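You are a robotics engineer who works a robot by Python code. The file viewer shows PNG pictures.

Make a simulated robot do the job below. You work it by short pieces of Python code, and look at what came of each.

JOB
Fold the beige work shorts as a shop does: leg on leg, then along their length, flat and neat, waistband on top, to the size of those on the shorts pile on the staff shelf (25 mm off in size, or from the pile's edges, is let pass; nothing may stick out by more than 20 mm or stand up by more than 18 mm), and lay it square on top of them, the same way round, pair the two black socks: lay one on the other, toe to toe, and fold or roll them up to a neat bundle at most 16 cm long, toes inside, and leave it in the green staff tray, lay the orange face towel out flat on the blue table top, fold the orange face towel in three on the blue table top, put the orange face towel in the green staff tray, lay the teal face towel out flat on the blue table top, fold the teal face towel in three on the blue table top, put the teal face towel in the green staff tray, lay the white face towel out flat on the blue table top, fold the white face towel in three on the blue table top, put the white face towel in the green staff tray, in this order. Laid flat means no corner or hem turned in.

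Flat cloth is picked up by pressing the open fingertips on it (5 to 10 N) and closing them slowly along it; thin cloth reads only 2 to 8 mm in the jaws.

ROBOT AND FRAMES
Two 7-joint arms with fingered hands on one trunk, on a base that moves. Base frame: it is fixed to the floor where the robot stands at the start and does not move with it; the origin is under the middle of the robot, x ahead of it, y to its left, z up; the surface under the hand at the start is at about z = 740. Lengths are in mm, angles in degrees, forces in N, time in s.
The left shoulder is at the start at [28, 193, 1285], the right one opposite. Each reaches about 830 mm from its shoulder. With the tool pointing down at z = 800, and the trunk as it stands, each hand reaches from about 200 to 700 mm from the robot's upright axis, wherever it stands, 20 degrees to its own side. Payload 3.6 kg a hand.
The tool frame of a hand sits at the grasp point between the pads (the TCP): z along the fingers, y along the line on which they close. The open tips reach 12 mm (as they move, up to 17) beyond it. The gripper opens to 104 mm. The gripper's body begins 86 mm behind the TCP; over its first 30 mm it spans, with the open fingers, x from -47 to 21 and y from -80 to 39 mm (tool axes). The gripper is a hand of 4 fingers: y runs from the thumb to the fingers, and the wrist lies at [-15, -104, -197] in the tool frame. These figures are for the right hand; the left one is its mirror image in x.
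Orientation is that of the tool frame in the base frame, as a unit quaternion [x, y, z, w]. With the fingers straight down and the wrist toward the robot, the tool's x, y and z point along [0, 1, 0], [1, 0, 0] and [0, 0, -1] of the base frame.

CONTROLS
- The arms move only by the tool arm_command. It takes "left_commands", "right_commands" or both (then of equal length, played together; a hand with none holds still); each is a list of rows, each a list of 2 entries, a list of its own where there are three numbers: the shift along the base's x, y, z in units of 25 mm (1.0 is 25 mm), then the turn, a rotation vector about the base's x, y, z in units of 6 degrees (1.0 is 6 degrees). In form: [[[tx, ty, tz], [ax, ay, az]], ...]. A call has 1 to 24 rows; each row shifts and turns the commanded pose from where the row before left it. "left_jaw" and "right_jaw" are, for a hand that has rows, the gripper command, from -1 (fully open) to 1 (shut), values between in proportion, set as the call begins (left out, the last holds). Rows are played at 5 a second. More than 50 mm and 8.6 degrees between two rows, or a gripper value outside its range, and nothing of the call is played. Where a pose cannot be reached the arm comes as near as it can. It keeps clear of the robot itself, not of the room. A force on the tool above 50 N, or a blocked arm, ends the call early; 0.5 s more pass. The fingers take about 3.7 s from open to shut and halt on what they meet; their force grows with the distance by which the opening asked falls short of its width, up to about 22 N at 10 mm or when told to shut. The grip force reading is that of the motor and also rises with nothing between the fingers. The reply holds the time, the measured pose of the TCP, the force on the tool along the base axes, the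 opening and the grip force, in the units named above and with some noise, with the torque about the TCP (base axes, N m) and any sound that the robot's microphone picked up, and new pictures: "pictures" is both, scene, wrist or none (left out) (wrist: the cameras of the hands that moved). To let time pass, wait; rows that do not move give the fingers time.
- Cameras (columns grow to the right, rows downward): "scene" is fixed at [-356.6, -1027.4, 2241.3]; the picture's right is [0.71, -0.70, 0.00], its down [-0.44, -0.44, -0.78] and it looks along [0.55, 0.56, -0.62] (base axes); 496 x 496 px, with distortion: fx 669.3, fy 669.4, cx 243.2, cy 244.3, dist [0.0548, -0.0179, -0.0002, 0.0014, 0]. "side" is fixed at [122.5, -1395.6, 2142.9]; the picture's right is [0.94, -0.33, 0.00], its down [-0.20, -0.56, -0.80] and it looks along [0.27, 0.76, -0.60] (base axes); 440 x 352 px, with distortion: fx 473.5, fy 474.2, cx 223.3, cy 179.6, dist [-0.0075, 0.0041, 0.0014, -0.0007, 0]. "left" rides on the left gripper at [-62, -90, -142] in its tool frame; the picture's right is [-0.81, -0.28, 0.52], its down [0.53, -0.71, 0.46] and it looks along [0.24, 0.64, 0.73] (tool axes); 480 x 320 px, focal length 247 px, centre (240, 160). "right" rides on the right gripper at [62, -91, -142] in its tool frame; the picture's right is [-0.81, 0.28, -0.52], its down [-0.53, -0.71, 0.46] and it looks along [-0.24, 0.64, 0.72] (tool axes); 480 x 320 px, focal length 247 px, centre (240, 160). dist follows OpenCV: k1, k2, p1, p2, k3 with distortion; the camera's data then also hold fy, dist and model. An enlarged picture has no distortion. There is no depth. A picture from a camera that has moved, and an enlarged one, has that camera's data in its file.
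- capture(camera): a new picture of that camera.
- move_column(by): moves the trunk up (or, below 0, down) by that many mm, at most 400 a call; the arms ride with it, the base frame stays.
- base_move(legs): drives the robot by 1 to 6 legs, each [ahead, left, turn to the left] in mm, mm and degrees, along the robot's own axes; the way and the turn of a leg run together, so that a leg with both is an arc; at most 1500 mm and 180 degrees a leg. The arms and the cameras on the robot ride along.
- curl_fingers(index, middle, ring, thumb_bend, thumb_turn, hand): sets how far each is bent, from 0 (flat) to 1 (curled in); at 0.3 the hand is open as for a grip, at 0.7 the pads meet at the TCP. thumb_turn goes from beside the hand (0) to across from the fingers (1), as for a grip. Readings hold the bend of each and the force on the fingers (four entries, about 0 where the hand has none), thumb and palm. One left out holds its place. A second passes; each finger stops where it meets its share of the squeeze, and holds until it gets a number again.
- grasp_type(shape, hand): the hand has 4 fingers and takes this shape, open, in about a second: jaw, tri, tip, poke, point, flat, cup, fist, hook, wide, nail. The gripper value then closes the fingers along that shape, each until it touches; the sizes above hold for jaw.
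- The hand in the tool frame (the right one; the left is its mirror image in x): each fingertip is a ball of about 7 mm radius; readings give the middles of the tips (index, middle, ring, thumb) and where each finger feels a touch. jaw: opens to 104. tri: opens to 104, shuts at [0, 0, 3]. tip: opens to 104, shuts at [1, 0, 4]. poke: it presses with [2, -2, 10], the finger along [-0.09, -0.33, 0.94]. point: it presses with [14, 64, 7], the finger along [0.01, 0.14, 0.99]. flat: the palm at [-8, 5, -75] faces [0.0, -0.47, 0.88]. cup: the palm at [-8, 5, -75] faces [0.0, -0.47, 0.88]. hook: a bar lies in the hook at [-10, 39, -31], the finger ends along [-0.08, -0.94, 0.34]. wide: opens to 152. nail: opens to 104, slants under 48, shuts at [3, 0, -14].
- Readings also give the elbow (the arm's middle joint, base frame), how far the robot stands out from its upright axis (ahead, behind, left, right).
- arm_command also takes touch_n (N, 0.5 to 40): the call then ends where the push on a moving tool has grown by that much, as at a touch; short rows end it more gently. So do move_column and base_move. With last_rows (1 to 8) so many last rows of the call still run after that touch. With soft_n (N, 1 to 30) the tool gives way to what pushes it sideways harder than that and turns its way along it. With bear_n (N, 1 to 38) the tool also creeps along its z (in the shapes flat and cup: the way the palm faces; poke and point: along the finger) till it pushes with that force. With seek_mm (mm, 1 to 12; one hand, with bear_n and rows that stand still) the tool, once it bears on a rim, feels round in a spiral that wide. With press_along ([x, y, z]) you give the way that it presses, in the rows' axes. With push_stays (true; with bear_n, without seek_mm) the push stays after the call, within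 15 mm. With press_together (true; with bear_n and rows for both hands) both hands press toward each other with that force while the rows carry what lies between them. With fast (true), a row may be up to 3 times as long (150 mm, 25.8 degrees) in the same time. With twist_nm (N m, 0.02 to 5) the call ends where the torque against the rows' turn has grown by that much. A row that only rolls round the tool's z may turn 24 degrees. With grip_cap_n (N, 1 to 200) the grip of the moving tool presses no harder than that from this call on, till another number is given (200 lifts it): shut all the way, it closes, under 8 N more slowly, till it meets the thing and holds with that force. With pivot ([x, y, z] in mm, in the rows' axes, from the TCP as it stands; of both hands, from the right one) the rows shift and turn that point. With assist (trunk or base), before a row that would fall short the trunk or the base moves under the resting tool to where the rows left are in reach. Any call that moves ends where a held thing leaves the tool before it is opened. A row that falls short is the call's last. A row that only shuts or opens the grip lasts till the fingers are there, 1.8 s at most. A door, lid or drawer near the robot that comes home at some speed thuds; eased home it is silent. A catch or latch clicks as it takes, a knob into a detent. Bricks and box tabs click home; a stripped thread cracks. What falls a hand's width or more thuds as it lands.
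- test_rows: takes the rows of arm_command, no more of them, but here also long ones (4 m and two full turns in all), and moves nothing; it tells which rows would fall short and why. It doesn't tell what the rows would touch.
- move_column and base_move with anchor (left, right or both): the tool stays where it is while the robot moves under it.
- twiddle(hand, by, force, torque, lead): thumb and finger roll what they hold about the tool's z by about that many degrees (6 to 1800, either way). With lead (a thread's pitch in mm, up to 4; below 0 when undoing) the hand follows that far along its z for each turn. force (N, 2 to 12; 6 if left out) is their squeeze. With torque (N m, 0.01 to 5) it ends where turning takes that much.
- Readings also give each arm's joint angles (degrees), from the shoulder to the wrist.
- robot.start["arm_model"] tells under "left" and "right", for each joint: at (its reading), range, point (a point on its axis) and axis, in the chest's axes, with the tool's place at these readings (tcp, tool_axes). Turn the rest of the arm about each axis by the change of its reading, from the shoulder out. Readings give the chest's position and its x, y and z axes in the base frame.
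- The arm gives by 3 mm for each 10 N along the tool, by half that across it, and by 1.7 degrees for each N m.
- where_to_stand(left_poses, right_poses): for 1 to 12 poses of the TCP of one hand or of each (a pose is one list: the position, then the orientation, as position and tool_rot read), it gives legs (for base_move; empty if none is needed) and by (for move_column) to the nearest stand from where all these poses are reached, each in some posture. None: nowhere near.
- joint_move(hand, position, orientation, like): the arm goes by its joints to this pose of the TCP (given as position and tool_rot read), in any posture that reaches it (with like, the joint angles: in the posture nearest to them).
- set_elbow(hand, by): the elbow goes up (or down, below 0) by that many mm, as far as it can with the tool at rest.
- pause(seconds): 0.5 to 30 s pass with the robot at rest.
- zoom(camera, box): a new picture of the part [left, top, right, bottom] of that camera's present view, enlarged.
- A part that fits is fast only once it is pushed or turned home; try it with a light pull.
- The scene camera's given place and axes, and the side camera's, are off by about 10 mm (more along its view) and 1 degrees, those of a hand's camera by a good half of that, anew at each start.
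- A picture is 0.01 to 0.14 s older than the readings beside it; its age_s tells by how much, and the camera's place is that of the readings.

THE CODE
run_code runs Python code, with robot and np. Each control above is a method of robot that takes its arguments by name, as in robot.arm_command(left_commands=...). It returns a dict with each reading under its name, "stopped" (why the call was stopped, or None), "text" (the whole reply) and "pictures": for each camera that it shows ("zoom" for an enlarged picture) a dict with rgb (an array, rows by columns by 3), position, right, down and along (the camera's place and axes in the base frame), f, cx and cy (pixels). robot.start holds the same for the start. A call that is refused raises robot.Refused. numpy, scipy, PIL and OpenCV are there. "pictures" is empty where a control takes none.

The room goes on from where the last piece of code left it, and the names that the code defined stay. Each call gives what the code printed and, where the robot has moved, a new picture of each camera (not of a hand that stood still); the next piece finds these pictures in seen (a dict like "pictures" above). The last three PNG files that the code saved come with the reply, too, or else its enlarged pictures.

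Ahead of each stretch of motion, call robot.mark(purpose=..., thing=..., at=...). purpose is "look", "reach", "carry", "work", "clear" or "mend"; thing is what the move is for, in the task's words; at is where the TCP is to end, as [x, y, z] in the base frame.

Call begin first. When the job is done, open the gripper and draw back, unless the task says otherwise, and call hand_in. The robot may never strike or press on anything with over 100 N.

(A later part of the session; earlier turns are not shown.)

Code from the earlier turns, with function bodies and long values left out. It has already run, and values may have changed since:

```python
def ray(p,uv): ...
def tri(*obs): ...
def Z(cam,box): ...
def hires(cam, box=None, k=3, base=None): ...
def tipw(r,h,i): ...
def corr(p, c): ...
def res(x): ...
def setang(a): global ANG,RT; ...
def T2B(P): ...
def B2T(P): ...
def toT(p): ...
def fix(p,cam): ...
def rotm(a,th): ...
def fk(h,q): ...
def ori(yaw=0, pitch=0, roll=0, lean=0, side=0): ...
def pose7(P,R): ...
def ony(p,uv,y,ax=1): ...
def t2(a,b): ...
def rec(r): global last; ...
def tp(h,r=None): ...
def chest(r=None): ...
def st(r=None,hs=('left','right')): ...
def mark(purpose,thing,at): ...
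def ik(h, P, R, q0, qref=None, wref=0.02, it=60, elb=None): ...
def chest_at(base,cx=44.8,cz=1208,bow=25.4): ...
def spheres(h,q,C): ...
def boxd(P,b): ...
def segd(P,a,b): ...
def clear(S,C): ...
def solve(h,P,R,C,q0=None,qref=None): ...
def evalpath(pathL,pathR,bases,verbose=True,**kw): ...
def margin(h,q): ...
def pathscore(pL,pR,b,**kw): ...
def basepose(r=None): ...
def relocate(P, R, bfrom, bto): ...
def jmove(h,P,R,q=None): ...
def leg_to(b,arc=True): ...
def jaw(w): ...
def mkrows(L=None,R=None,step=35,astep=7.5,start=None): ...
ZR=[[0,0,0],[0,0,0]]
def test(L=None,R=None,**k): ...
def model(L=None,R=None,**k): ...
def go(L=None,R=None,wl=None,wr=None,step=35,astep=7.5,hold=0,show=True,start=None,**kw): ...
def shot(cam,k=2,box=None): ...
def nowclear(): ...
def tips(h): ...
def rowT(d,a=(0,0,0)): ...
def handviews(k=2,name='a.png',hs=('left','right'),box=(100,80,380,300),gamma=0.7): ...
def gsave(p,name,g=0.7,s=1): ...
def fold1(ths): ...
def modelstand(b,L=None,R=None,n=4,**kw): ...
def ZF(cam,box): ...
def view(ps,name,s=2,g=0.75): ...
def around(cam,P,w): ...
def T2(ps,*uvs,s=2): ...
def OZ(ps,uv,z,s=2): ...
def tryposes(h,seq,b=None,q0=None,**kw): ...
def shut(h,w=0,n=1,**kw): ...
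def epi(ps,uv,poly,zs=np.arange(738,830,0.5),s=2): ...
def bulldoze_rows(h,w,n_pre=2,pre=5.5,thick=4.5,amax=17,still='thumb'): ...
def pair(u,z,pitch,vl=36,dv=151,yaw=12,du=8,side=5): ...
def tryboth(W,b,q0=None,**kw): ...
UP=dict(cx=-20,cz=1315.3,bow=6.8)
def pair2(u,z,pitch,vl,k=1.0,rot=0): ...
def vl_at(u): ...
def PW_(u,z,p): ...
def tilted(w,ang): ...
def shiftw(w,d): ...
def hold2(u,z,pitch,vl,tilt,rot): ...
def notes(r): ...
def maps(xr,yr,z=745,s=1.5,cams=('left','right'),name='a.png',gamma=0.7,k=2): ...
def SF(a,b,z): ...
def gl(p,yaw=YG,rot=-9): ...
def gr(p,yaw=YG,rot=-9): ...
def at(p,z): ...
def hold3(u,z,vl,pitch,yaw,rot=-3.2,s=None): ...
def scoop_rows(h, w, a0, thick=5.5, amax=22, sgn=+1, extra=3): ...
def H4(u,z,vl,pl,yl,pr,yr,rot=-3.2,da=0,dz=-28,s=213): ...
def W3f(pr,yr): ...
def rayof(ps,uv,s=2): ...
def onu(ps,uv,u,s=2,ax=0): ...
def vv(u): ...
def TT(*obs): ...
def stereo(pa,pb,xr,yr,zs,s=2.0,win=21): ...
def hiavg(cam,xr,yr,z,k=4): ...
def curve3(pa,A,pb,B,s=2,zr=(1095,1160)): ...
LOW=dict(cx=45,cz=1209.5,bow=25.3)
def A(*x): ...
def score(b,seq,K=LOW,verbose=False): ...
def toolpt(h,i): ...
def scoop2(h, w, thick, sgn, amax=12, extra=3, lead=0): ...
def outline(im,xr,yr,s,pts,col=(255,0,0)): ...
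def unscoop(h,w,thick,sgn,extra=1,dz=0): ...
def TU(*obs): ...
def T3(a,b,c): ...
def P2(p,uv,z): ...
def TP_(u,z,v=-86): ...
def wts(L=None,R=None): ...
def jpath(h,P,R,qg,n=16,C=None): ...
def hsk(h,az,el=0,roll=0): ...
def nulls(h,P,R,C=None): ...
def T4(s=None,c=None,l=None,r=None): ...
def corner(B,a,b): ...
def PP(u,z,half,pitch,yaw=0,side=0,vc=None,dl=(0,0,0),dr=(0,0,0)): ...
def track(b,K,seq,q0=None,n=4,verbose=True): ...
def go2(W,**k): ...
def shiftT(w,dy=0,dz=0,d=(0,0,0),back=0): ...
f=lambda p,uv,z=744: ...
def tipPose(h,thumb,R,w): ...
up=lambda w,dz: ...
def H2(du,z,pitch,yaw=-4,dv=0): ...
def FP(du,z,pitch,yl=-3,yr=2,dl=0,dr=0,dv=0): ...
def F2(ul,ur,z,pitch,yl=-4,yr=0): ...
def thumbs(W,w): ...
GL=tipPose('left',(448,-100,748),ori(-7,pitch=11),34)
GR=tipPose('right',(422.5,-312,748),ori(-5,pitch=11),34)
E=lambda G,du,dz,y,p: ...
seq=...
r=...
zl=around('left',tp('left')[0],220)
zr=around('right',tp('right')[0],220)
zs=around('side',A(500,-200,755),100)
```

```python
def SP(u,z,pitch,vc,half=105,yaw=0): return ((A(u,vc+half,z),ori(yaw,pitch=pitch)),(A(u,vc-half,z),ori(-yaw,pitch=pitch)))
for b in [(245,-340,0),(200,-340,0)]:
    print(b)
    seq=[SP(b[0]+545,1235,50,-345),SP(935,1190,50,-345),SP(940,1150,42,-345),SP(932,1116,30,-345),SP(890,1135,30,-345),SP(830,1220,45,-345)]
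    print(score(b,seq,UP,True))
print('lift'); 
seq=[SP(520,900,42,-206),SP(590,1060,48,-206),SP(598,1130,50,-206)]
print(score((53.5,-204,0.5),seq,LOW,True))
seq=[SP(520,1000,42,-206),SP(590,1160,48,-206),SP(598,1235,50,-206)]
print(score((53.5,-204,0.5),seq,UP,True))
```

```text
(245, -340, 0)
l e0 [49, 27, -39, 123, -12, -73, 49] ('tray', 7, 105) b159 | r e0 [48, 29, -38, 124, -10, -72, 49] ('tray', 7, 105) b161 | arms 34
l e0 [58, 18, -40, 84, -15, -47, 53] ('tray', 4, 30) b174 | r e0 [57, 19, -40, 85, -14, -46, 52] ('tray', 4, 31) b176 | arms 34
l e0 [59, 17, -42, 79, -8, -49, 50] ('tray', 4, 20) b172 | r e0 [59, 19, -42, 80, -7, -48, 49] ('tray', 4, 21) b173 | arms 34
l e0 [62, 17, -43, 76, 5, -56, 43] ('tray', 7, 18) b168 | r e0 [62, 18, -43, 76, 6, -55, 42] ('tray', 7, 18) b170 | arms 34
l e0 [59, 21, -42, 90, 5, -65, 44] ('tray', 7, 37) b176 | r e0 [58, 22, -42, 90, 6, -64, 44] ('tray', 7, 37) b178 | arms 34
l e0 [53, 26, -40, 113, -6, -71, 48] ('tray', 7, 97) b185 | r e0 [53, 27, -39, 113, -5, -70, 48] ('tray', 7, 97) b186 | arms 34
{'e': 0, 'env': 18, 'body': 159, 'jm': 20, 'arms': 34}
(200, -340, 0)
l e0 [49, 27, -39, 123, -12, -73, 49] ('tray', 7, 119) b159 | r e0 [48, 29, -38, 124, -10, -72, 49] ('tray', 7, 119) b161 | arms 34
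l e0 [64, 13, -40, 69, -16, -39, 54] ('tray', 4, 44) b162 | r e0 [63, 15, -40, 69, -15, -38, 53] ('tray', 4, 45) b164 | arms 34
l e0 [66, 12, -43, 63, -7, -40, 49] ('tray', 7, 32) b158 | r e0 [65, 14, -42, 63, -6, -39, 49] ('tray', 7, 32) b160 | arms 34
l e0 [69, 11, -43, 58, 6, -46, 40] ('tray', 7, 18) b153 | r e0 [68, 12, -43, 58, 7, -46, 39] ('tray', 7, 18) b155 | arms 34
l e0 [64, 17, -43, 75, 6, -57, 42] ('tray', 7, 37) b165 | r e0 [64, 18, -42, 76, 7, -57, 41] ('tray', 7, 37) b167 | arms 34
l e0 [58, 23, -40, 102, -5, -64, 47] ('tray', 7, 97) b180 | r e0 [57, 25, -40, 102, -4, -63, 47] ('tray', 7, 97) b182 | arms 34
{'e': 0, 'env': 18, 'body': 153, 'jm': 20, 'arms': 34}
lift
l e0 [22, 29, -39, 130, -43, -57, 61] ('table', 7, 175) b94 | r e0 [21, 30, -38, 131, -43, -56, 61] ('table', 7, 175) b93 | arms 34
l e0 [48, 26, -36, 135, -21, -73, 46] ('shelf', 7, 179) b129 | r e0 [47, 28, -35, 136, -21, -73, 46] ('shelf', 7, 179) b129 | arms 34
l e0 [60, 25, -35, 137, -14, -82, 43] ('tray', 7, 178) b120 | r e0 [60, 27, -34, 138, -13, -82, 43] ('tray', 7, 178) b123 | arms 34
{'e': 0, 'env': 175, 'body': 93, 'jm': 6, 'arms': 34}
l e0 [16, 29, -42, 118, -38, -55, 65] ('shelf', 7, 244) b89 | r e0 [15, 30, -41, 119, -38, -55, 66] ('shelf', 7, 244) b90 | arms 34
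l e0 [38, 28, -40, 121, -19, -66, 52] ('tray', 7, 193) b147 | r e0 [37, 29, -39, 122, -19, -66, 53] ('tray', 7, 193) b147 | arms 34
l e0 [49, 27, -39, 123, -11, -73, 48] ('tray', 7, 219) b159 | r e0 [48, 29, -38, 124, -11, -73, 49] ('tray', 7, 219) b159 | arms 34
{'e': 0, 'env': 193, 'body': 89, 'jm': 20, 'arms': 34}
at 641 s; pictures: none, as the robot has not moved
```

```python
mark('carry','orange face towel',A(932,-240,1116))
cur=(tp('left'),tp('right'))
W=[((cur[0][0]+A(8,0,22),ori(-6,pitch=30)),(cur[1][0]+A(10,0,22),ori(-4,pitch=30))),
   ((A(515,-104,830),ori(-3,pitch=36)),(A(503,-314,830),ori(-2,pitch=36))),SP(550,950,42,-209)]
go2(W,step=24)
pl=shot('left',2);pr=shot('right',2)
view([pl,pr],'a.png',1)
zs=around('side',A(570,-200,920),100); zc=around('scene',A(570,-200,920),120); view([zs,zc],'b.png',2)
```

```text
t 642.9 stopped None | base [  53.5 -204.4] 0.5 chest [  95.6 -201.  1209.4] bow 25.3 [-432.0, 104.0]
  left [ 550.1 -103.4  947.6] y [0.75, 0.0, 0.66] z [0.66, -0.0, -0.75] F [1.2 0.9 0.4] w 0.0 gf 21.5 ff [0.1, 0.0, 0.0, 0.0, 0.0, 0.1] 
     el [178.  130.7 928. ] q [34.3, 29.8, -41.4, 131.9, -32.2, -65.8, 56.3]
  right [ 551.2 -315.1  949.1] y [0.74, -0.0, 0.67] z [0.67, 0.0, -0.74] F [1.  1.3 1.1] w 0.0 gf 21.8 ff [0.0, 0.0, 0.0, 0.1, 0.0, 0.0] 
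     el [ 268.3 -610.1 1035. ] q [66.2, 49.1, -77.4, 133.0, -28.7, -80.4, 86.3]
offsets [0, 960, 1920]
offsets [0, 880, 1872]
at 644 s; pictures: scene, right, left, side, a.png, b.png
```

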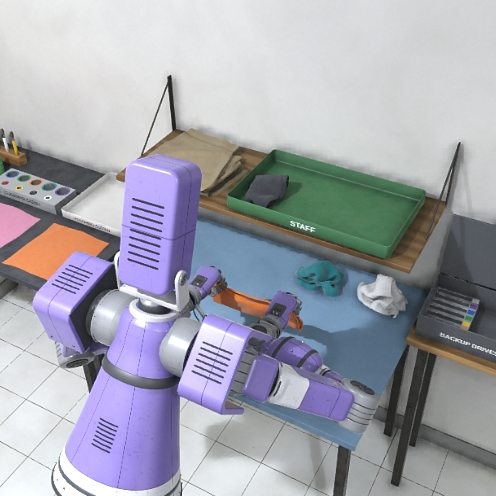

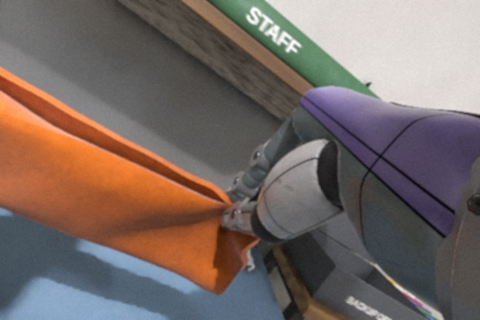

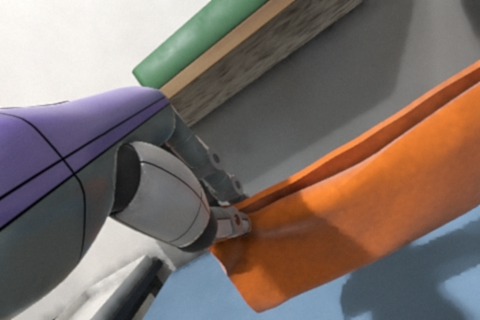

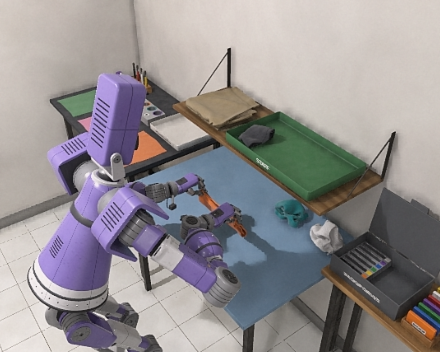

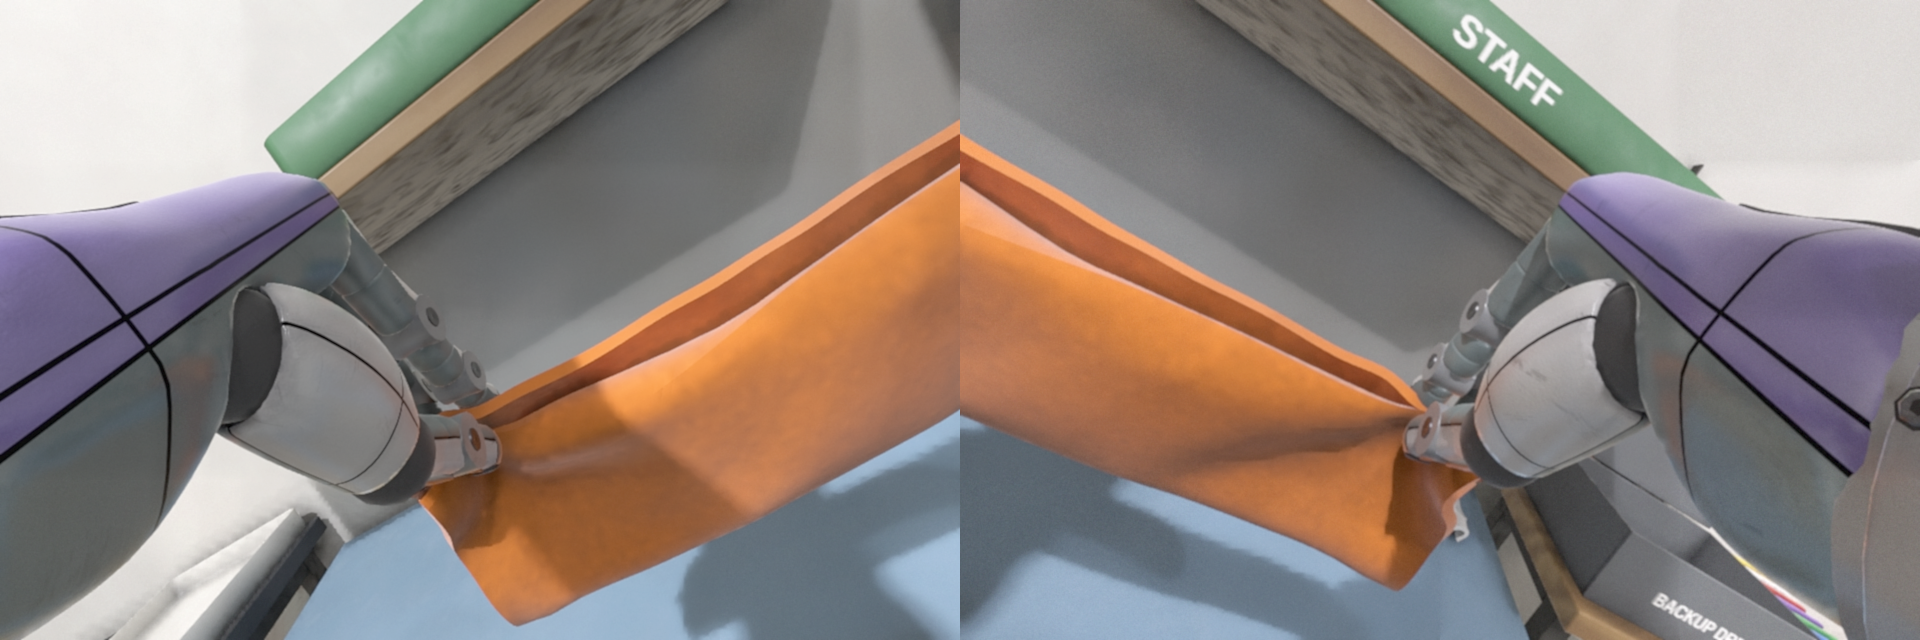

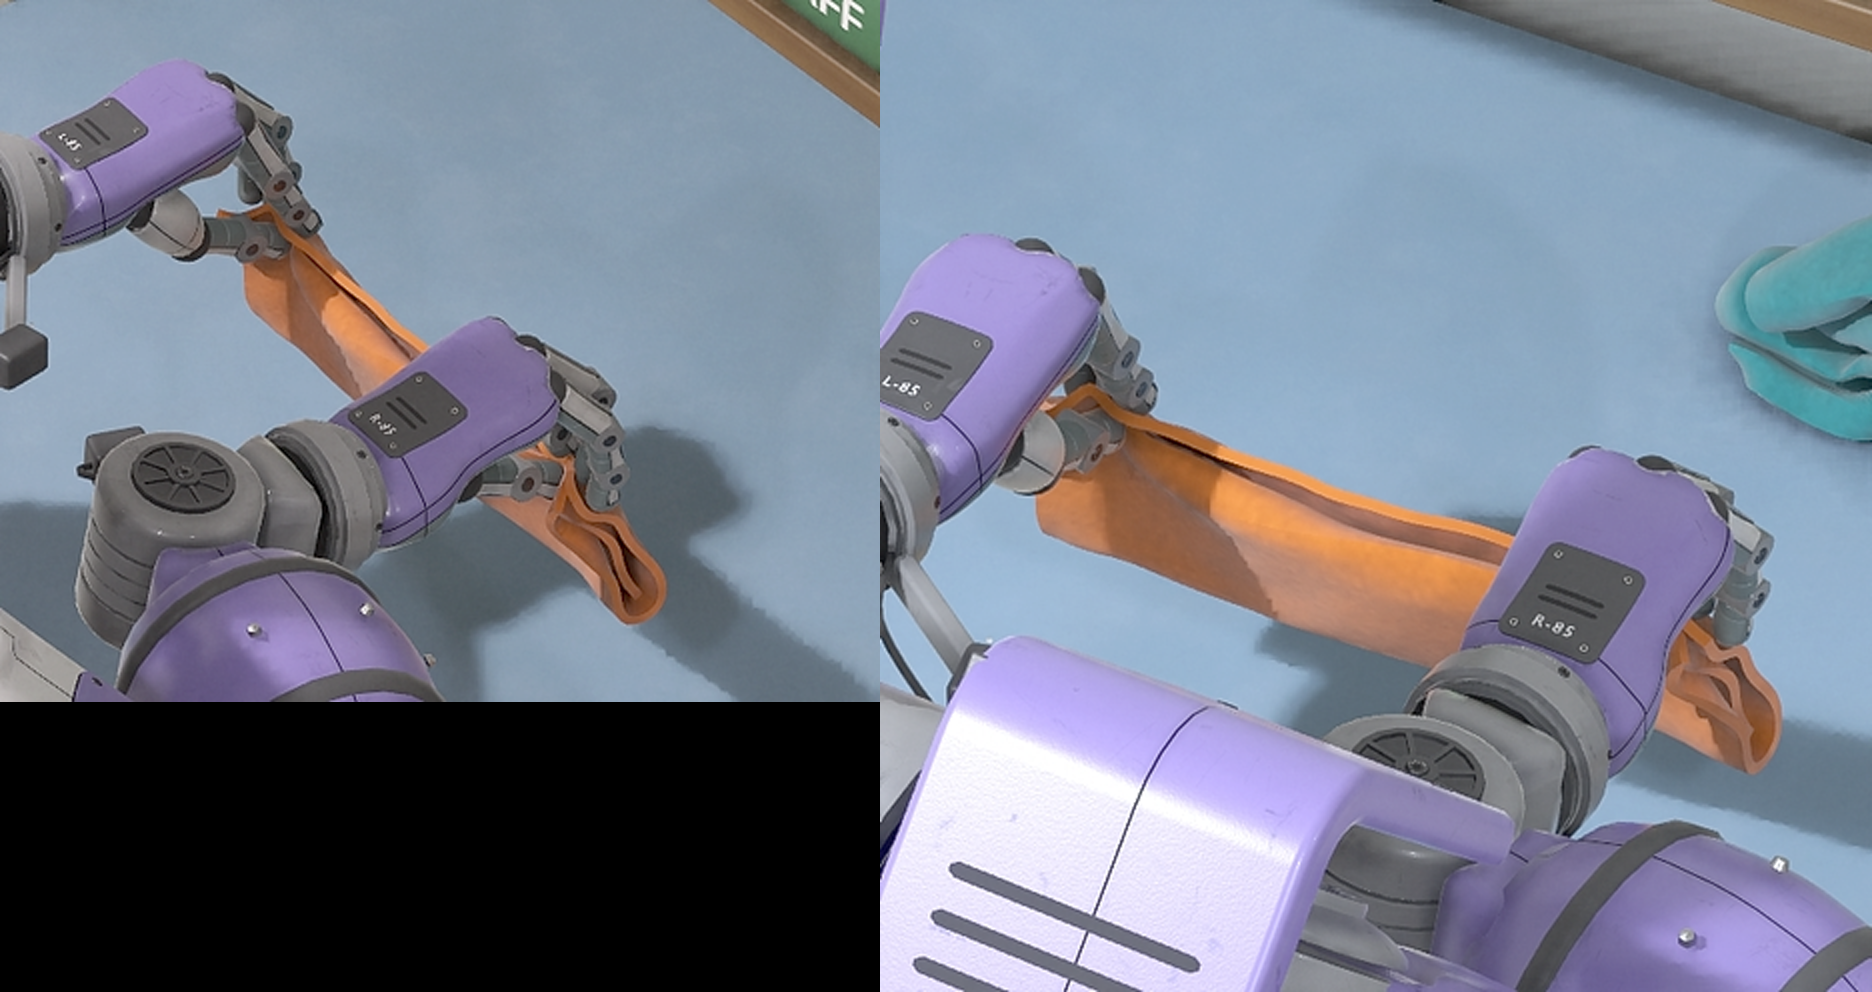

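```python
r=rec(robot.move_column(by=104)); print(notes(r)); st()
go2([SP(590,1160,48,-209),SP(600,1238,50,-209)],step=32)
```

```text
[]
t 645.7 stopped None | base [  53.5 -204.4] 0.5 chest [  33.3 -201.3 1315.4] bow 6.8 [-536.0, 0.0]
  left [ 549.3 -102.4 1048.7] y [0.75, 0.0, 0.66] z [0.66, 0.0, -0.75] F [1.2 0.5 0.8] w 0.0 gf 22.3 ff [0.1, 0.0, 0.0, 0.0, 0.0, 0.1] 
     el [ 101.3   20.3 1005. ] q [10.8, 7.1, -21.0, 119.8, -24.6, -48.7, 29.5]
  right [ 550.7 -315.2 1050.1] y [0.75, -0.0, 0.67] z [0.67, 0.0, -0.75] F [1.2 1.3 1.8] w 0.0 gf 21.4 ff [0.1, 0.0, 0.0, 0.0, 0.0, 0.0] 
     el [ 142.5 -522.5 1042. ] q [20.0, 27.6, -35.4, 120.8, -26.5, -56.9, 54.4]
t 648.1 stopped None | base [  53.5 -204.4] 0.5 chest [  33.6 -201.2 1315.3] bow 6.8 [-536.0, 0.0]
  left [ 600.7 -104.4 1239.2] y [0.64, 0.0, 0.77] z [0.77, 0.01, -0.64] F [1.1 1.1 0.3] w 0.0 gf 22.0 ff [0.0, 0.0, 0.0, 0.0, 0.0, 0.0] 
     el [ 244.    45.7 1071. ] q [40.4, 12.2, -25.7, 122.4, -14.7, -69.7, 30.1]
  right [ 600.5 -313.8 1239.7] y [0.64, 0.0, 0.77] z [0.77, -0.0, -0.64] F [1.1 1.5 1.3] w 0.0 gf 22.0 ff [0.1, 0.0, 0.1, 0.1, 0.0, 0.0] 
     el [ 253.1 -506.1 1098. ] q [44.6, 24.0, -31.5, 123.7, -10.7, -71.3, 41.2]
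at 648 s; pictures: scene, right, left, side
```

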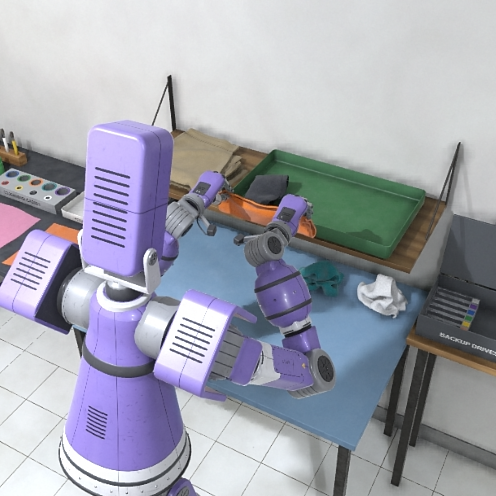

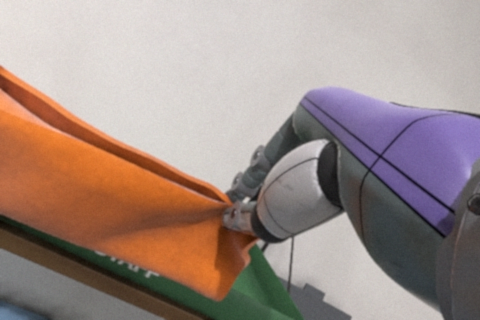

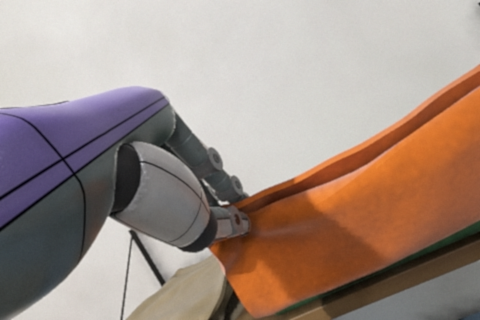

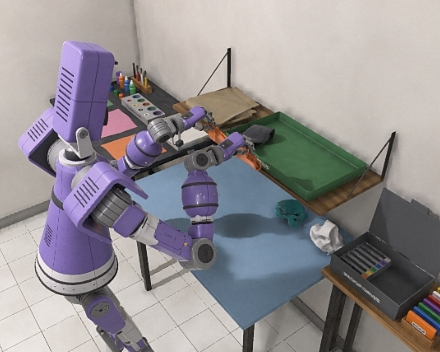

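```python
r=rec(robot.base_move(legs=[leg_to([235,-325,0])])); print(notes(r)); st()
zs=around('side',A(860,-330,1130),130); zc=around('scene',A(860,-330,1130),190); view([zs,zc],'b.png',2)
```

```text
[]
t 650.7 stopped None | base [ 233.2 -327.5] -0.2 chest [ 214.8 -322.7 1315.3] bow 6.8 [-536.0, 0.0]
  left [ 782.6 -229.2 1240.4] y [0.64, -0.0, 0.77] z [0.77, 0.0, -0.64] F [1.3 1.  0.6] w 0.0 gf 21.2 ff [0.1, 0.1, 0.1, 0.0, 0.0, 0.1] 
     el [ 427.1  -77.2 1071. ] q [40.4, 12.2, -25.7, 122.4, -14.7, -69.7, 30.1]
  right [ 780.9 -438.6 1240.2] y [0.64, -0.0, 0.77] z [0.77, -0.01, -0.64] F [1.5 1.7 1.2] w 0.0 gf 22.0 ff [0.0, 0.0, 0.1, 0.0, 0.1, 0.1] 
     el [ 432.  -628.8 1098. ] q [44.5, 24.0, -31.5, 123.7, -10.8, -71.3, 41.3]
offsets [0, 880, 1872]
at 651 s; pictures: scene, right, left, side, b.png
```

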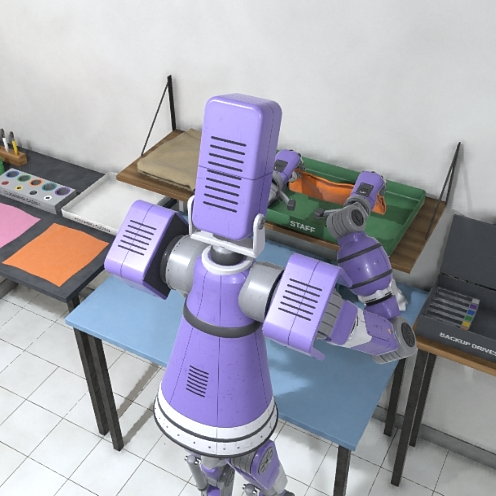

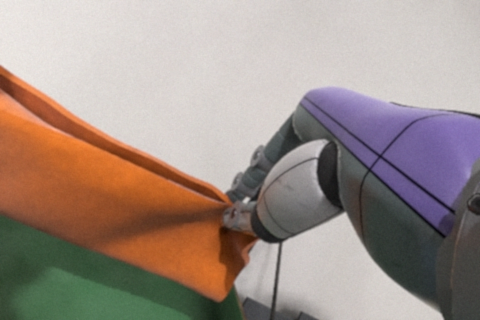

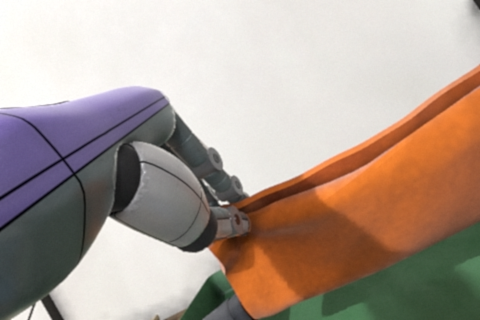

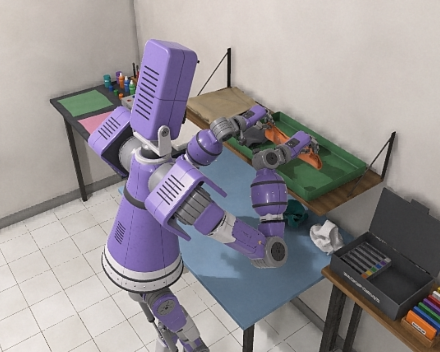

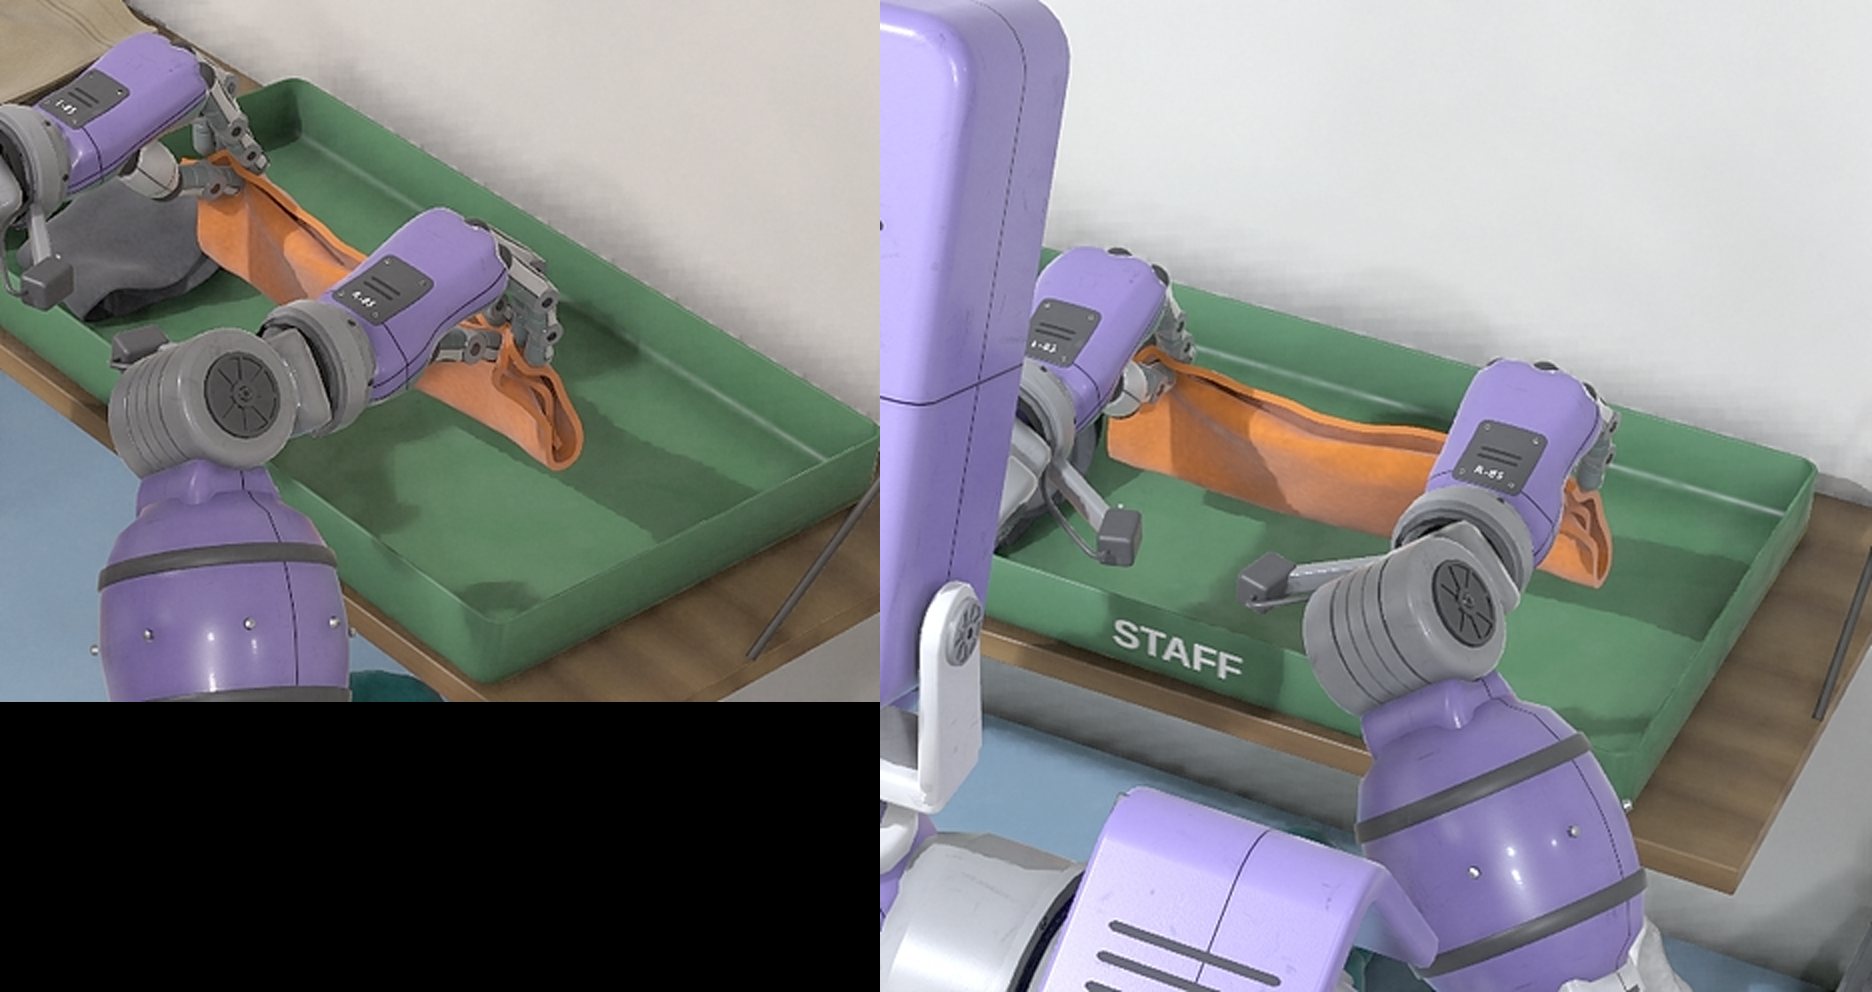

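```python
print(TT((zs,(558,468)),(zc,(717,587))),TT((zs,(200,250)),(zc,(230,460))))
pl=shot('left',2);pr=shot('right',2)
print(TU((zs,(558/2,468/2)),(pr,(444,604))),TU((zs,(100,125)),(pl,(512,634))))
print('tray back floor',P2(zs,(830,462),1096),P2(zs,(400,200),1096),P2(zc,(1780-880,520),1096),'front rim',P2(zs,(490,615),1132))
```

```text
(array([ 802.9, -471.5, 1156.9]), array([0.6, 0.6])) (array([ 786.9, -198.4, 1162.1]), array([1.6, 1.6]))
(array([ 799.9, -474.4, 1160. ]), array([0.2, 0.2])) (array([ 789.3, -196.1, 1164.1]), array([2.2, 2.2]))
tray back floor [ 998. -504. 1096.] [1002. -149. 1096.] [ 990. -519. 1096.] front rim [ 710. -519. 1132.]
at 651 s; pictures: 2854_zoom.png, 2855_zoom.png, 2856_zoom.png
```

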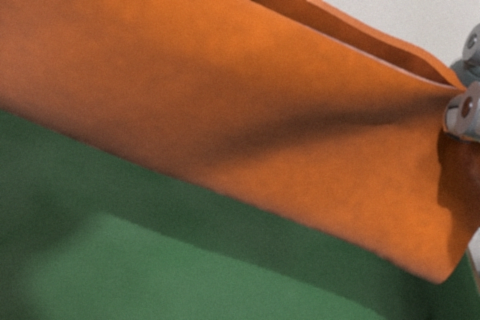

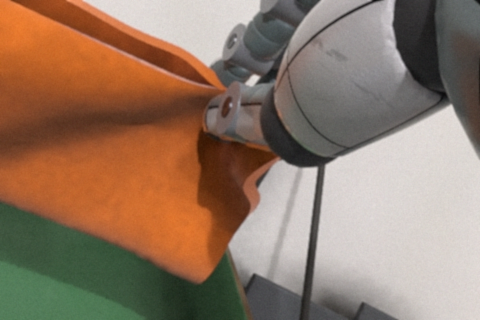

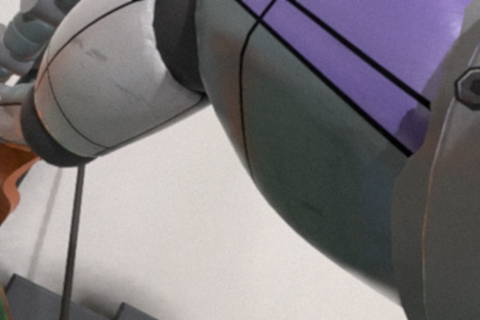

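```python
VT=-338
W=[SP(900,1215,50,VT),SP(960,1186,50,VT),SP(962,1172,48,VT),SP(950,1153,44,VT),SP(934,1133,38,VT),SP(922,1118,32,VT)]
print(score((233,-327,0),W,UP))
go2(W[:2],step=30,show=False)
go2(W[2:],step=12)
zs=around('side',A(920,-330,1110),130); zc=around('scene',A(920,-330,1110),190); view([zs,zc],'b.png',2)
pl=shot('left',2);pr=shot('right',2)
view([pl,pr],'a.png',1)
```

```text
{'e': 0, 'env': 16, 'body': 163, 'jm': 36, 'arms': 34}
t 654.9 stopped None | base [ 233.3 -327.5] -0.2 chest [ 214.9 -323.4 1315.3] bow 6.8 [-536.0, 0.0]
  left [ 922.4 -233.6 1118.2] y [0.85, 0.01, 0.53] z [0.53, -0.0, -0.85] F [ 1.6 -0.9  3.1] w 0.0 gf 22.1 ff [0.0, 0.0, 0.0, 0.1, 0.1, 0.1] 
     el [ 491.8  -81.3 1139. ] q [58.3, 12.3, -36.3, 76.1, -1.1, -54.8, 38.9]
  right [ 922.  -442.8 1117.6] y [0.85, -0.01, 0.53] z [0.53, 0.0, -0.85] F [0.4 1.1 2.3] w 0.0 gf 21.9 ff [0.1, 0.0, 0.1, 0.0, 0.1, 0.1] 
     el [ 485.3 -584.4 1138. ] q [57.4, 15.7, -35.0, 77.5, 2.1, -53.6, 37.0]
offsets [0, 880, 1872]
offsets [0, 960, 1920]
at 655 s; pictures: scene, right, left, side, b.png, a.png
```

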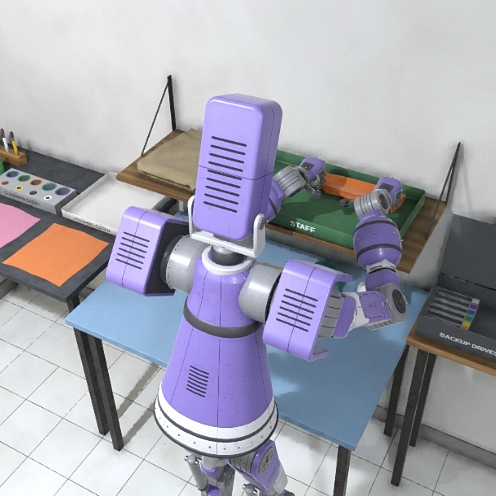

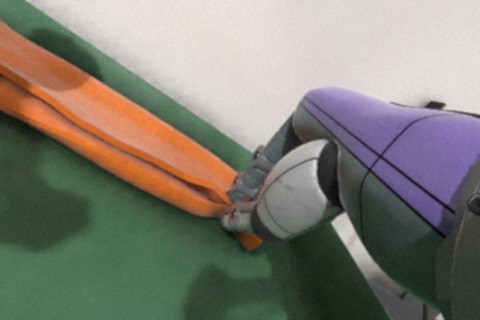

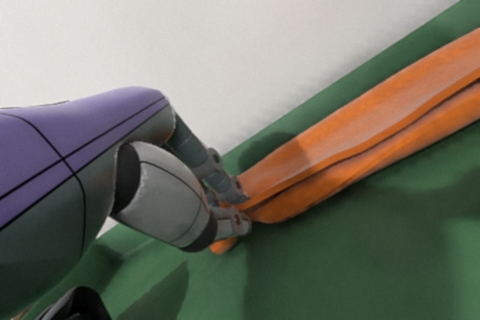

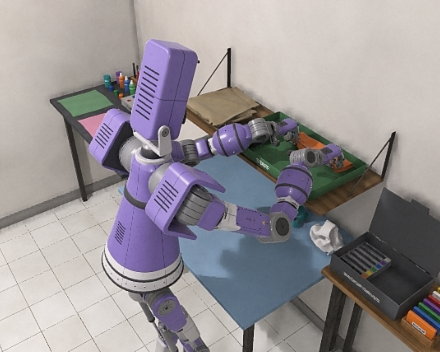

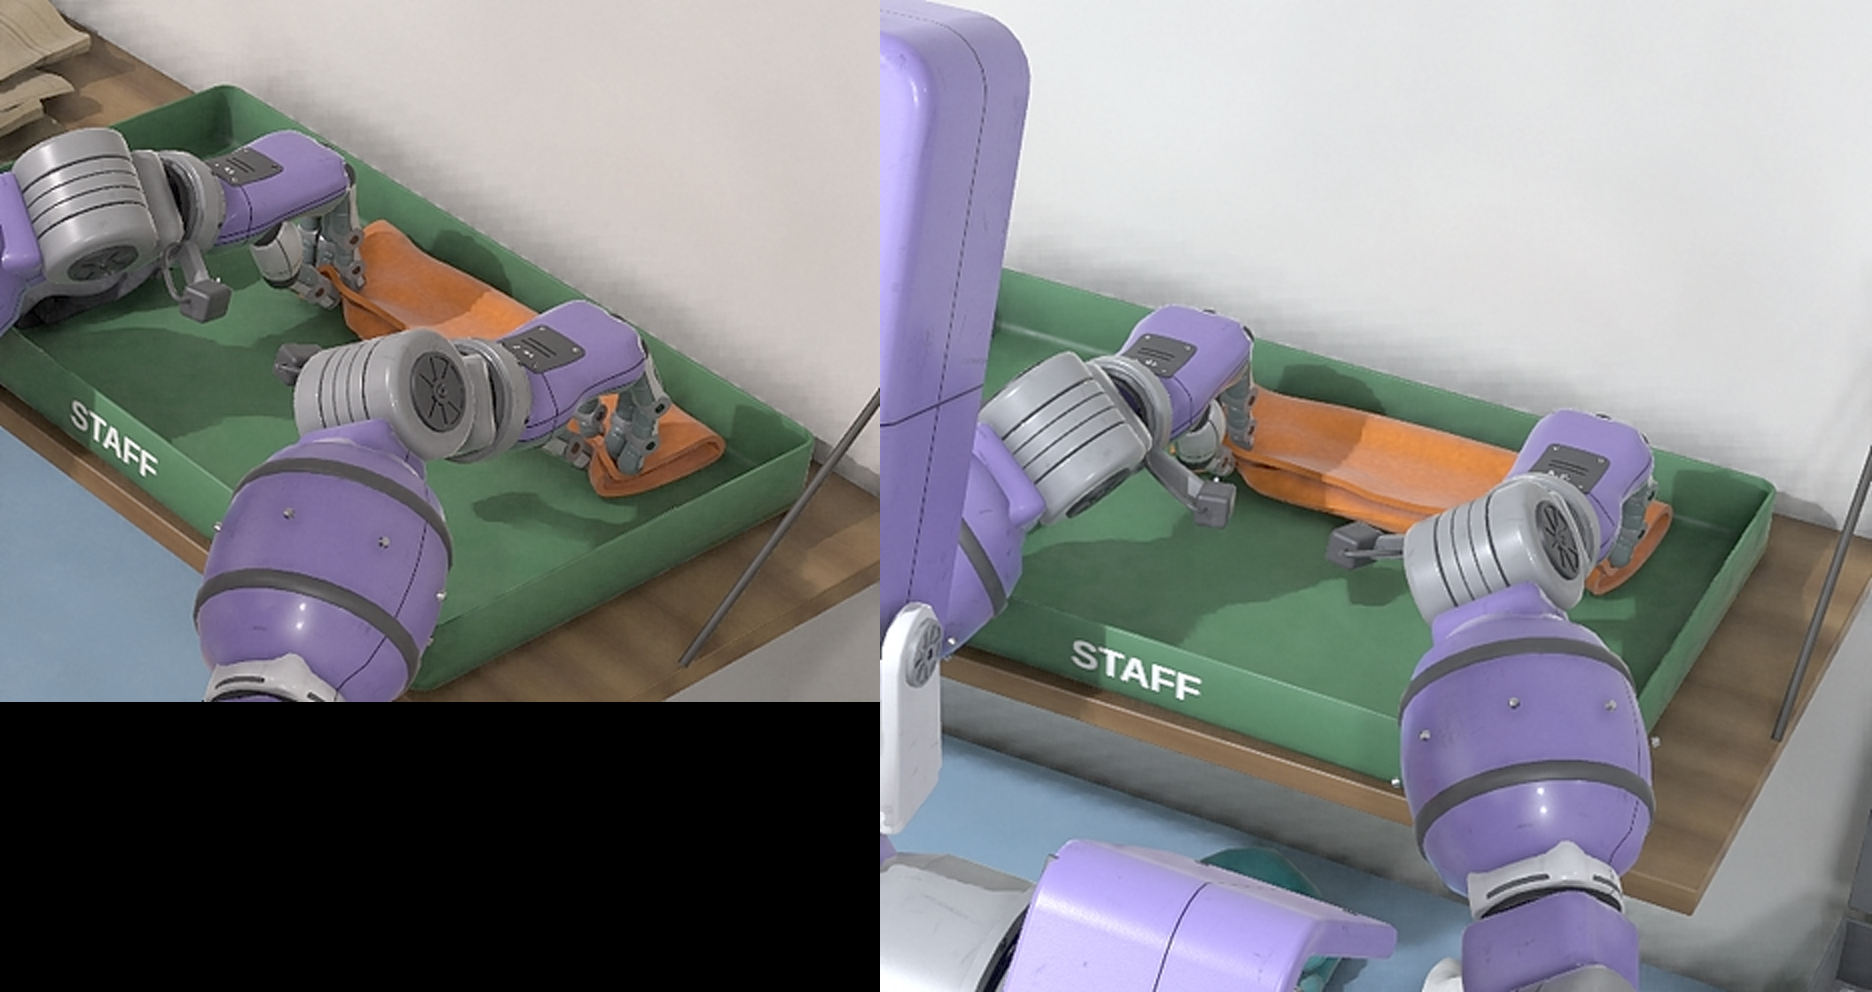

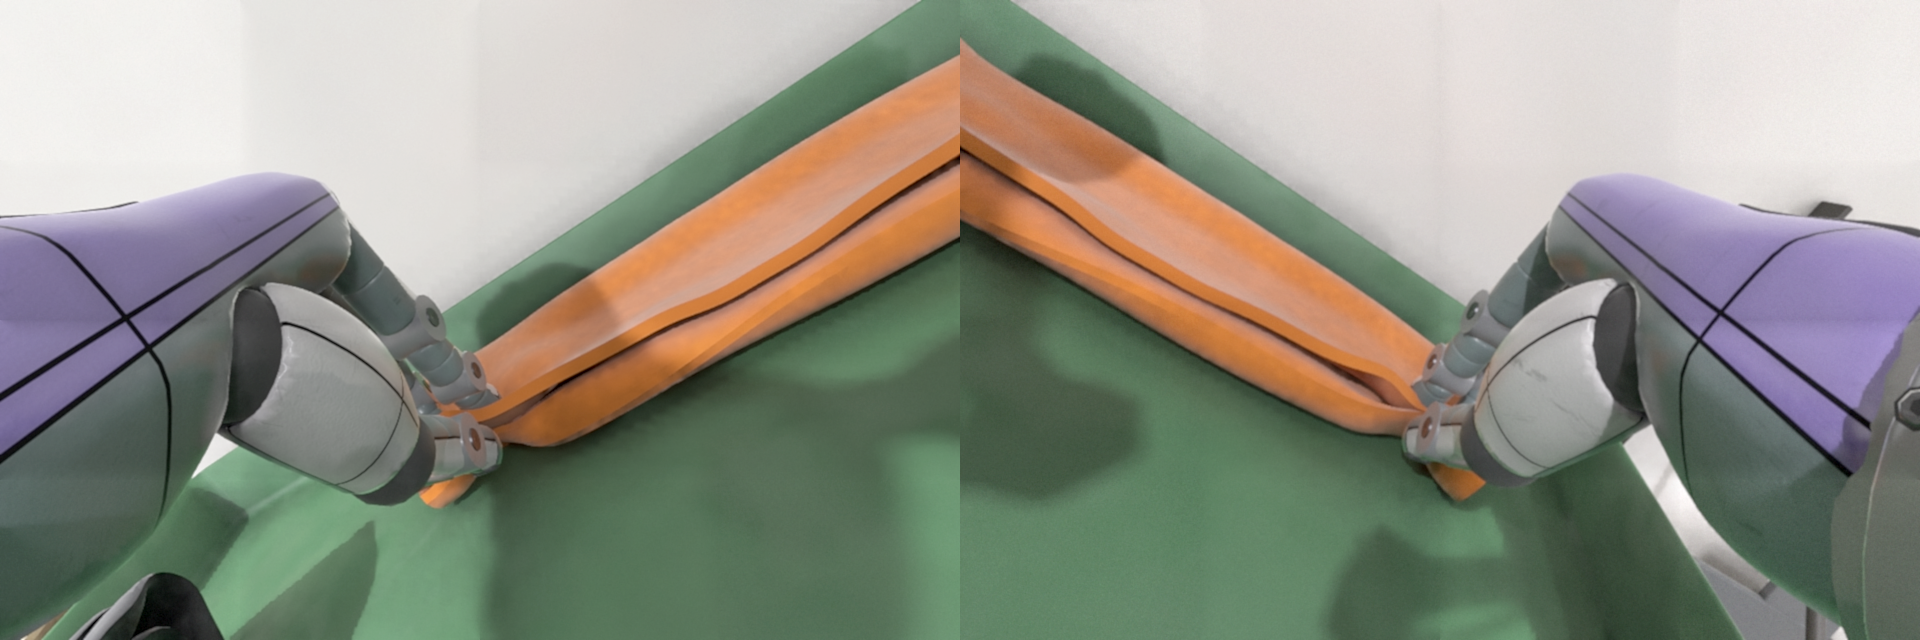

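```python
print(P2(zs,(722,447),1105),P2(zs,(385,222),1112),P2(zs,(603,496),1098))
mark('clear','orange face towel',A(840,-233,1200))
cur=(tp('left'),tp('right'))
go2([shiftT(cur,dy=6)],wl=24,wr=24,step=2,hold=1,show=False)
go2([SP(908,1130,32,VT),SP(880,1160,34,VT),SP(830,1205,36,VT,half=125)],step=22)
zs=around('side',A(920,-330,1110),130); zc=around('scene',A(920,-330,1110),190); view([zs,zc],'b.png',2)
pl=shot('left',2);pr=shot('right',2)
view([pl,pr],'a.png',1)
```

```text
[ 985. -484. 1105.] [ 997. -201. 1112.] [ 904. -470. 1098.]
t 658.0 stopped None | base [ 233.3 -327.5] -0.2 chest [ 215.3 -323.2 1315.2] bow 6.8 [-536.0, 0.0]
  left [ 830.3 -212.6 1205.4] y [0.8, -0.0, 0.59] z [0.59, -0.0, -0.8] F [1.  1.3 0.4] w 24.5 gf 0.0 ff [0.1, 0.0, 0.0, 0.0, 0.0, 0.0] 
     el [ 468.9  -29.4 1129. ] q [53.9, 21.9, -33.3, 108.2, 2.3, -74.5, 38.4]
  right [ 830.  -463.3 1205. ] y [0.81, 0.0, 0.59] z [0.59, -0.0, -0.81] F [0.8 1.5 1.2] w 26.0 gf 0.1 ff [0.1, 0.1, 0.0, 0.0, 0.0, 0.0] 
     el [ 460.4 -638.5 1133. ] q [53.2, 25.8, -31.3, 108.9, 6.2, -72.9, 37.2]
offsets [0, 880, 1872]
offsets [0, 960, 1920]
at 658 s; pictures: scene, right, left, side, b.png, a.png
```

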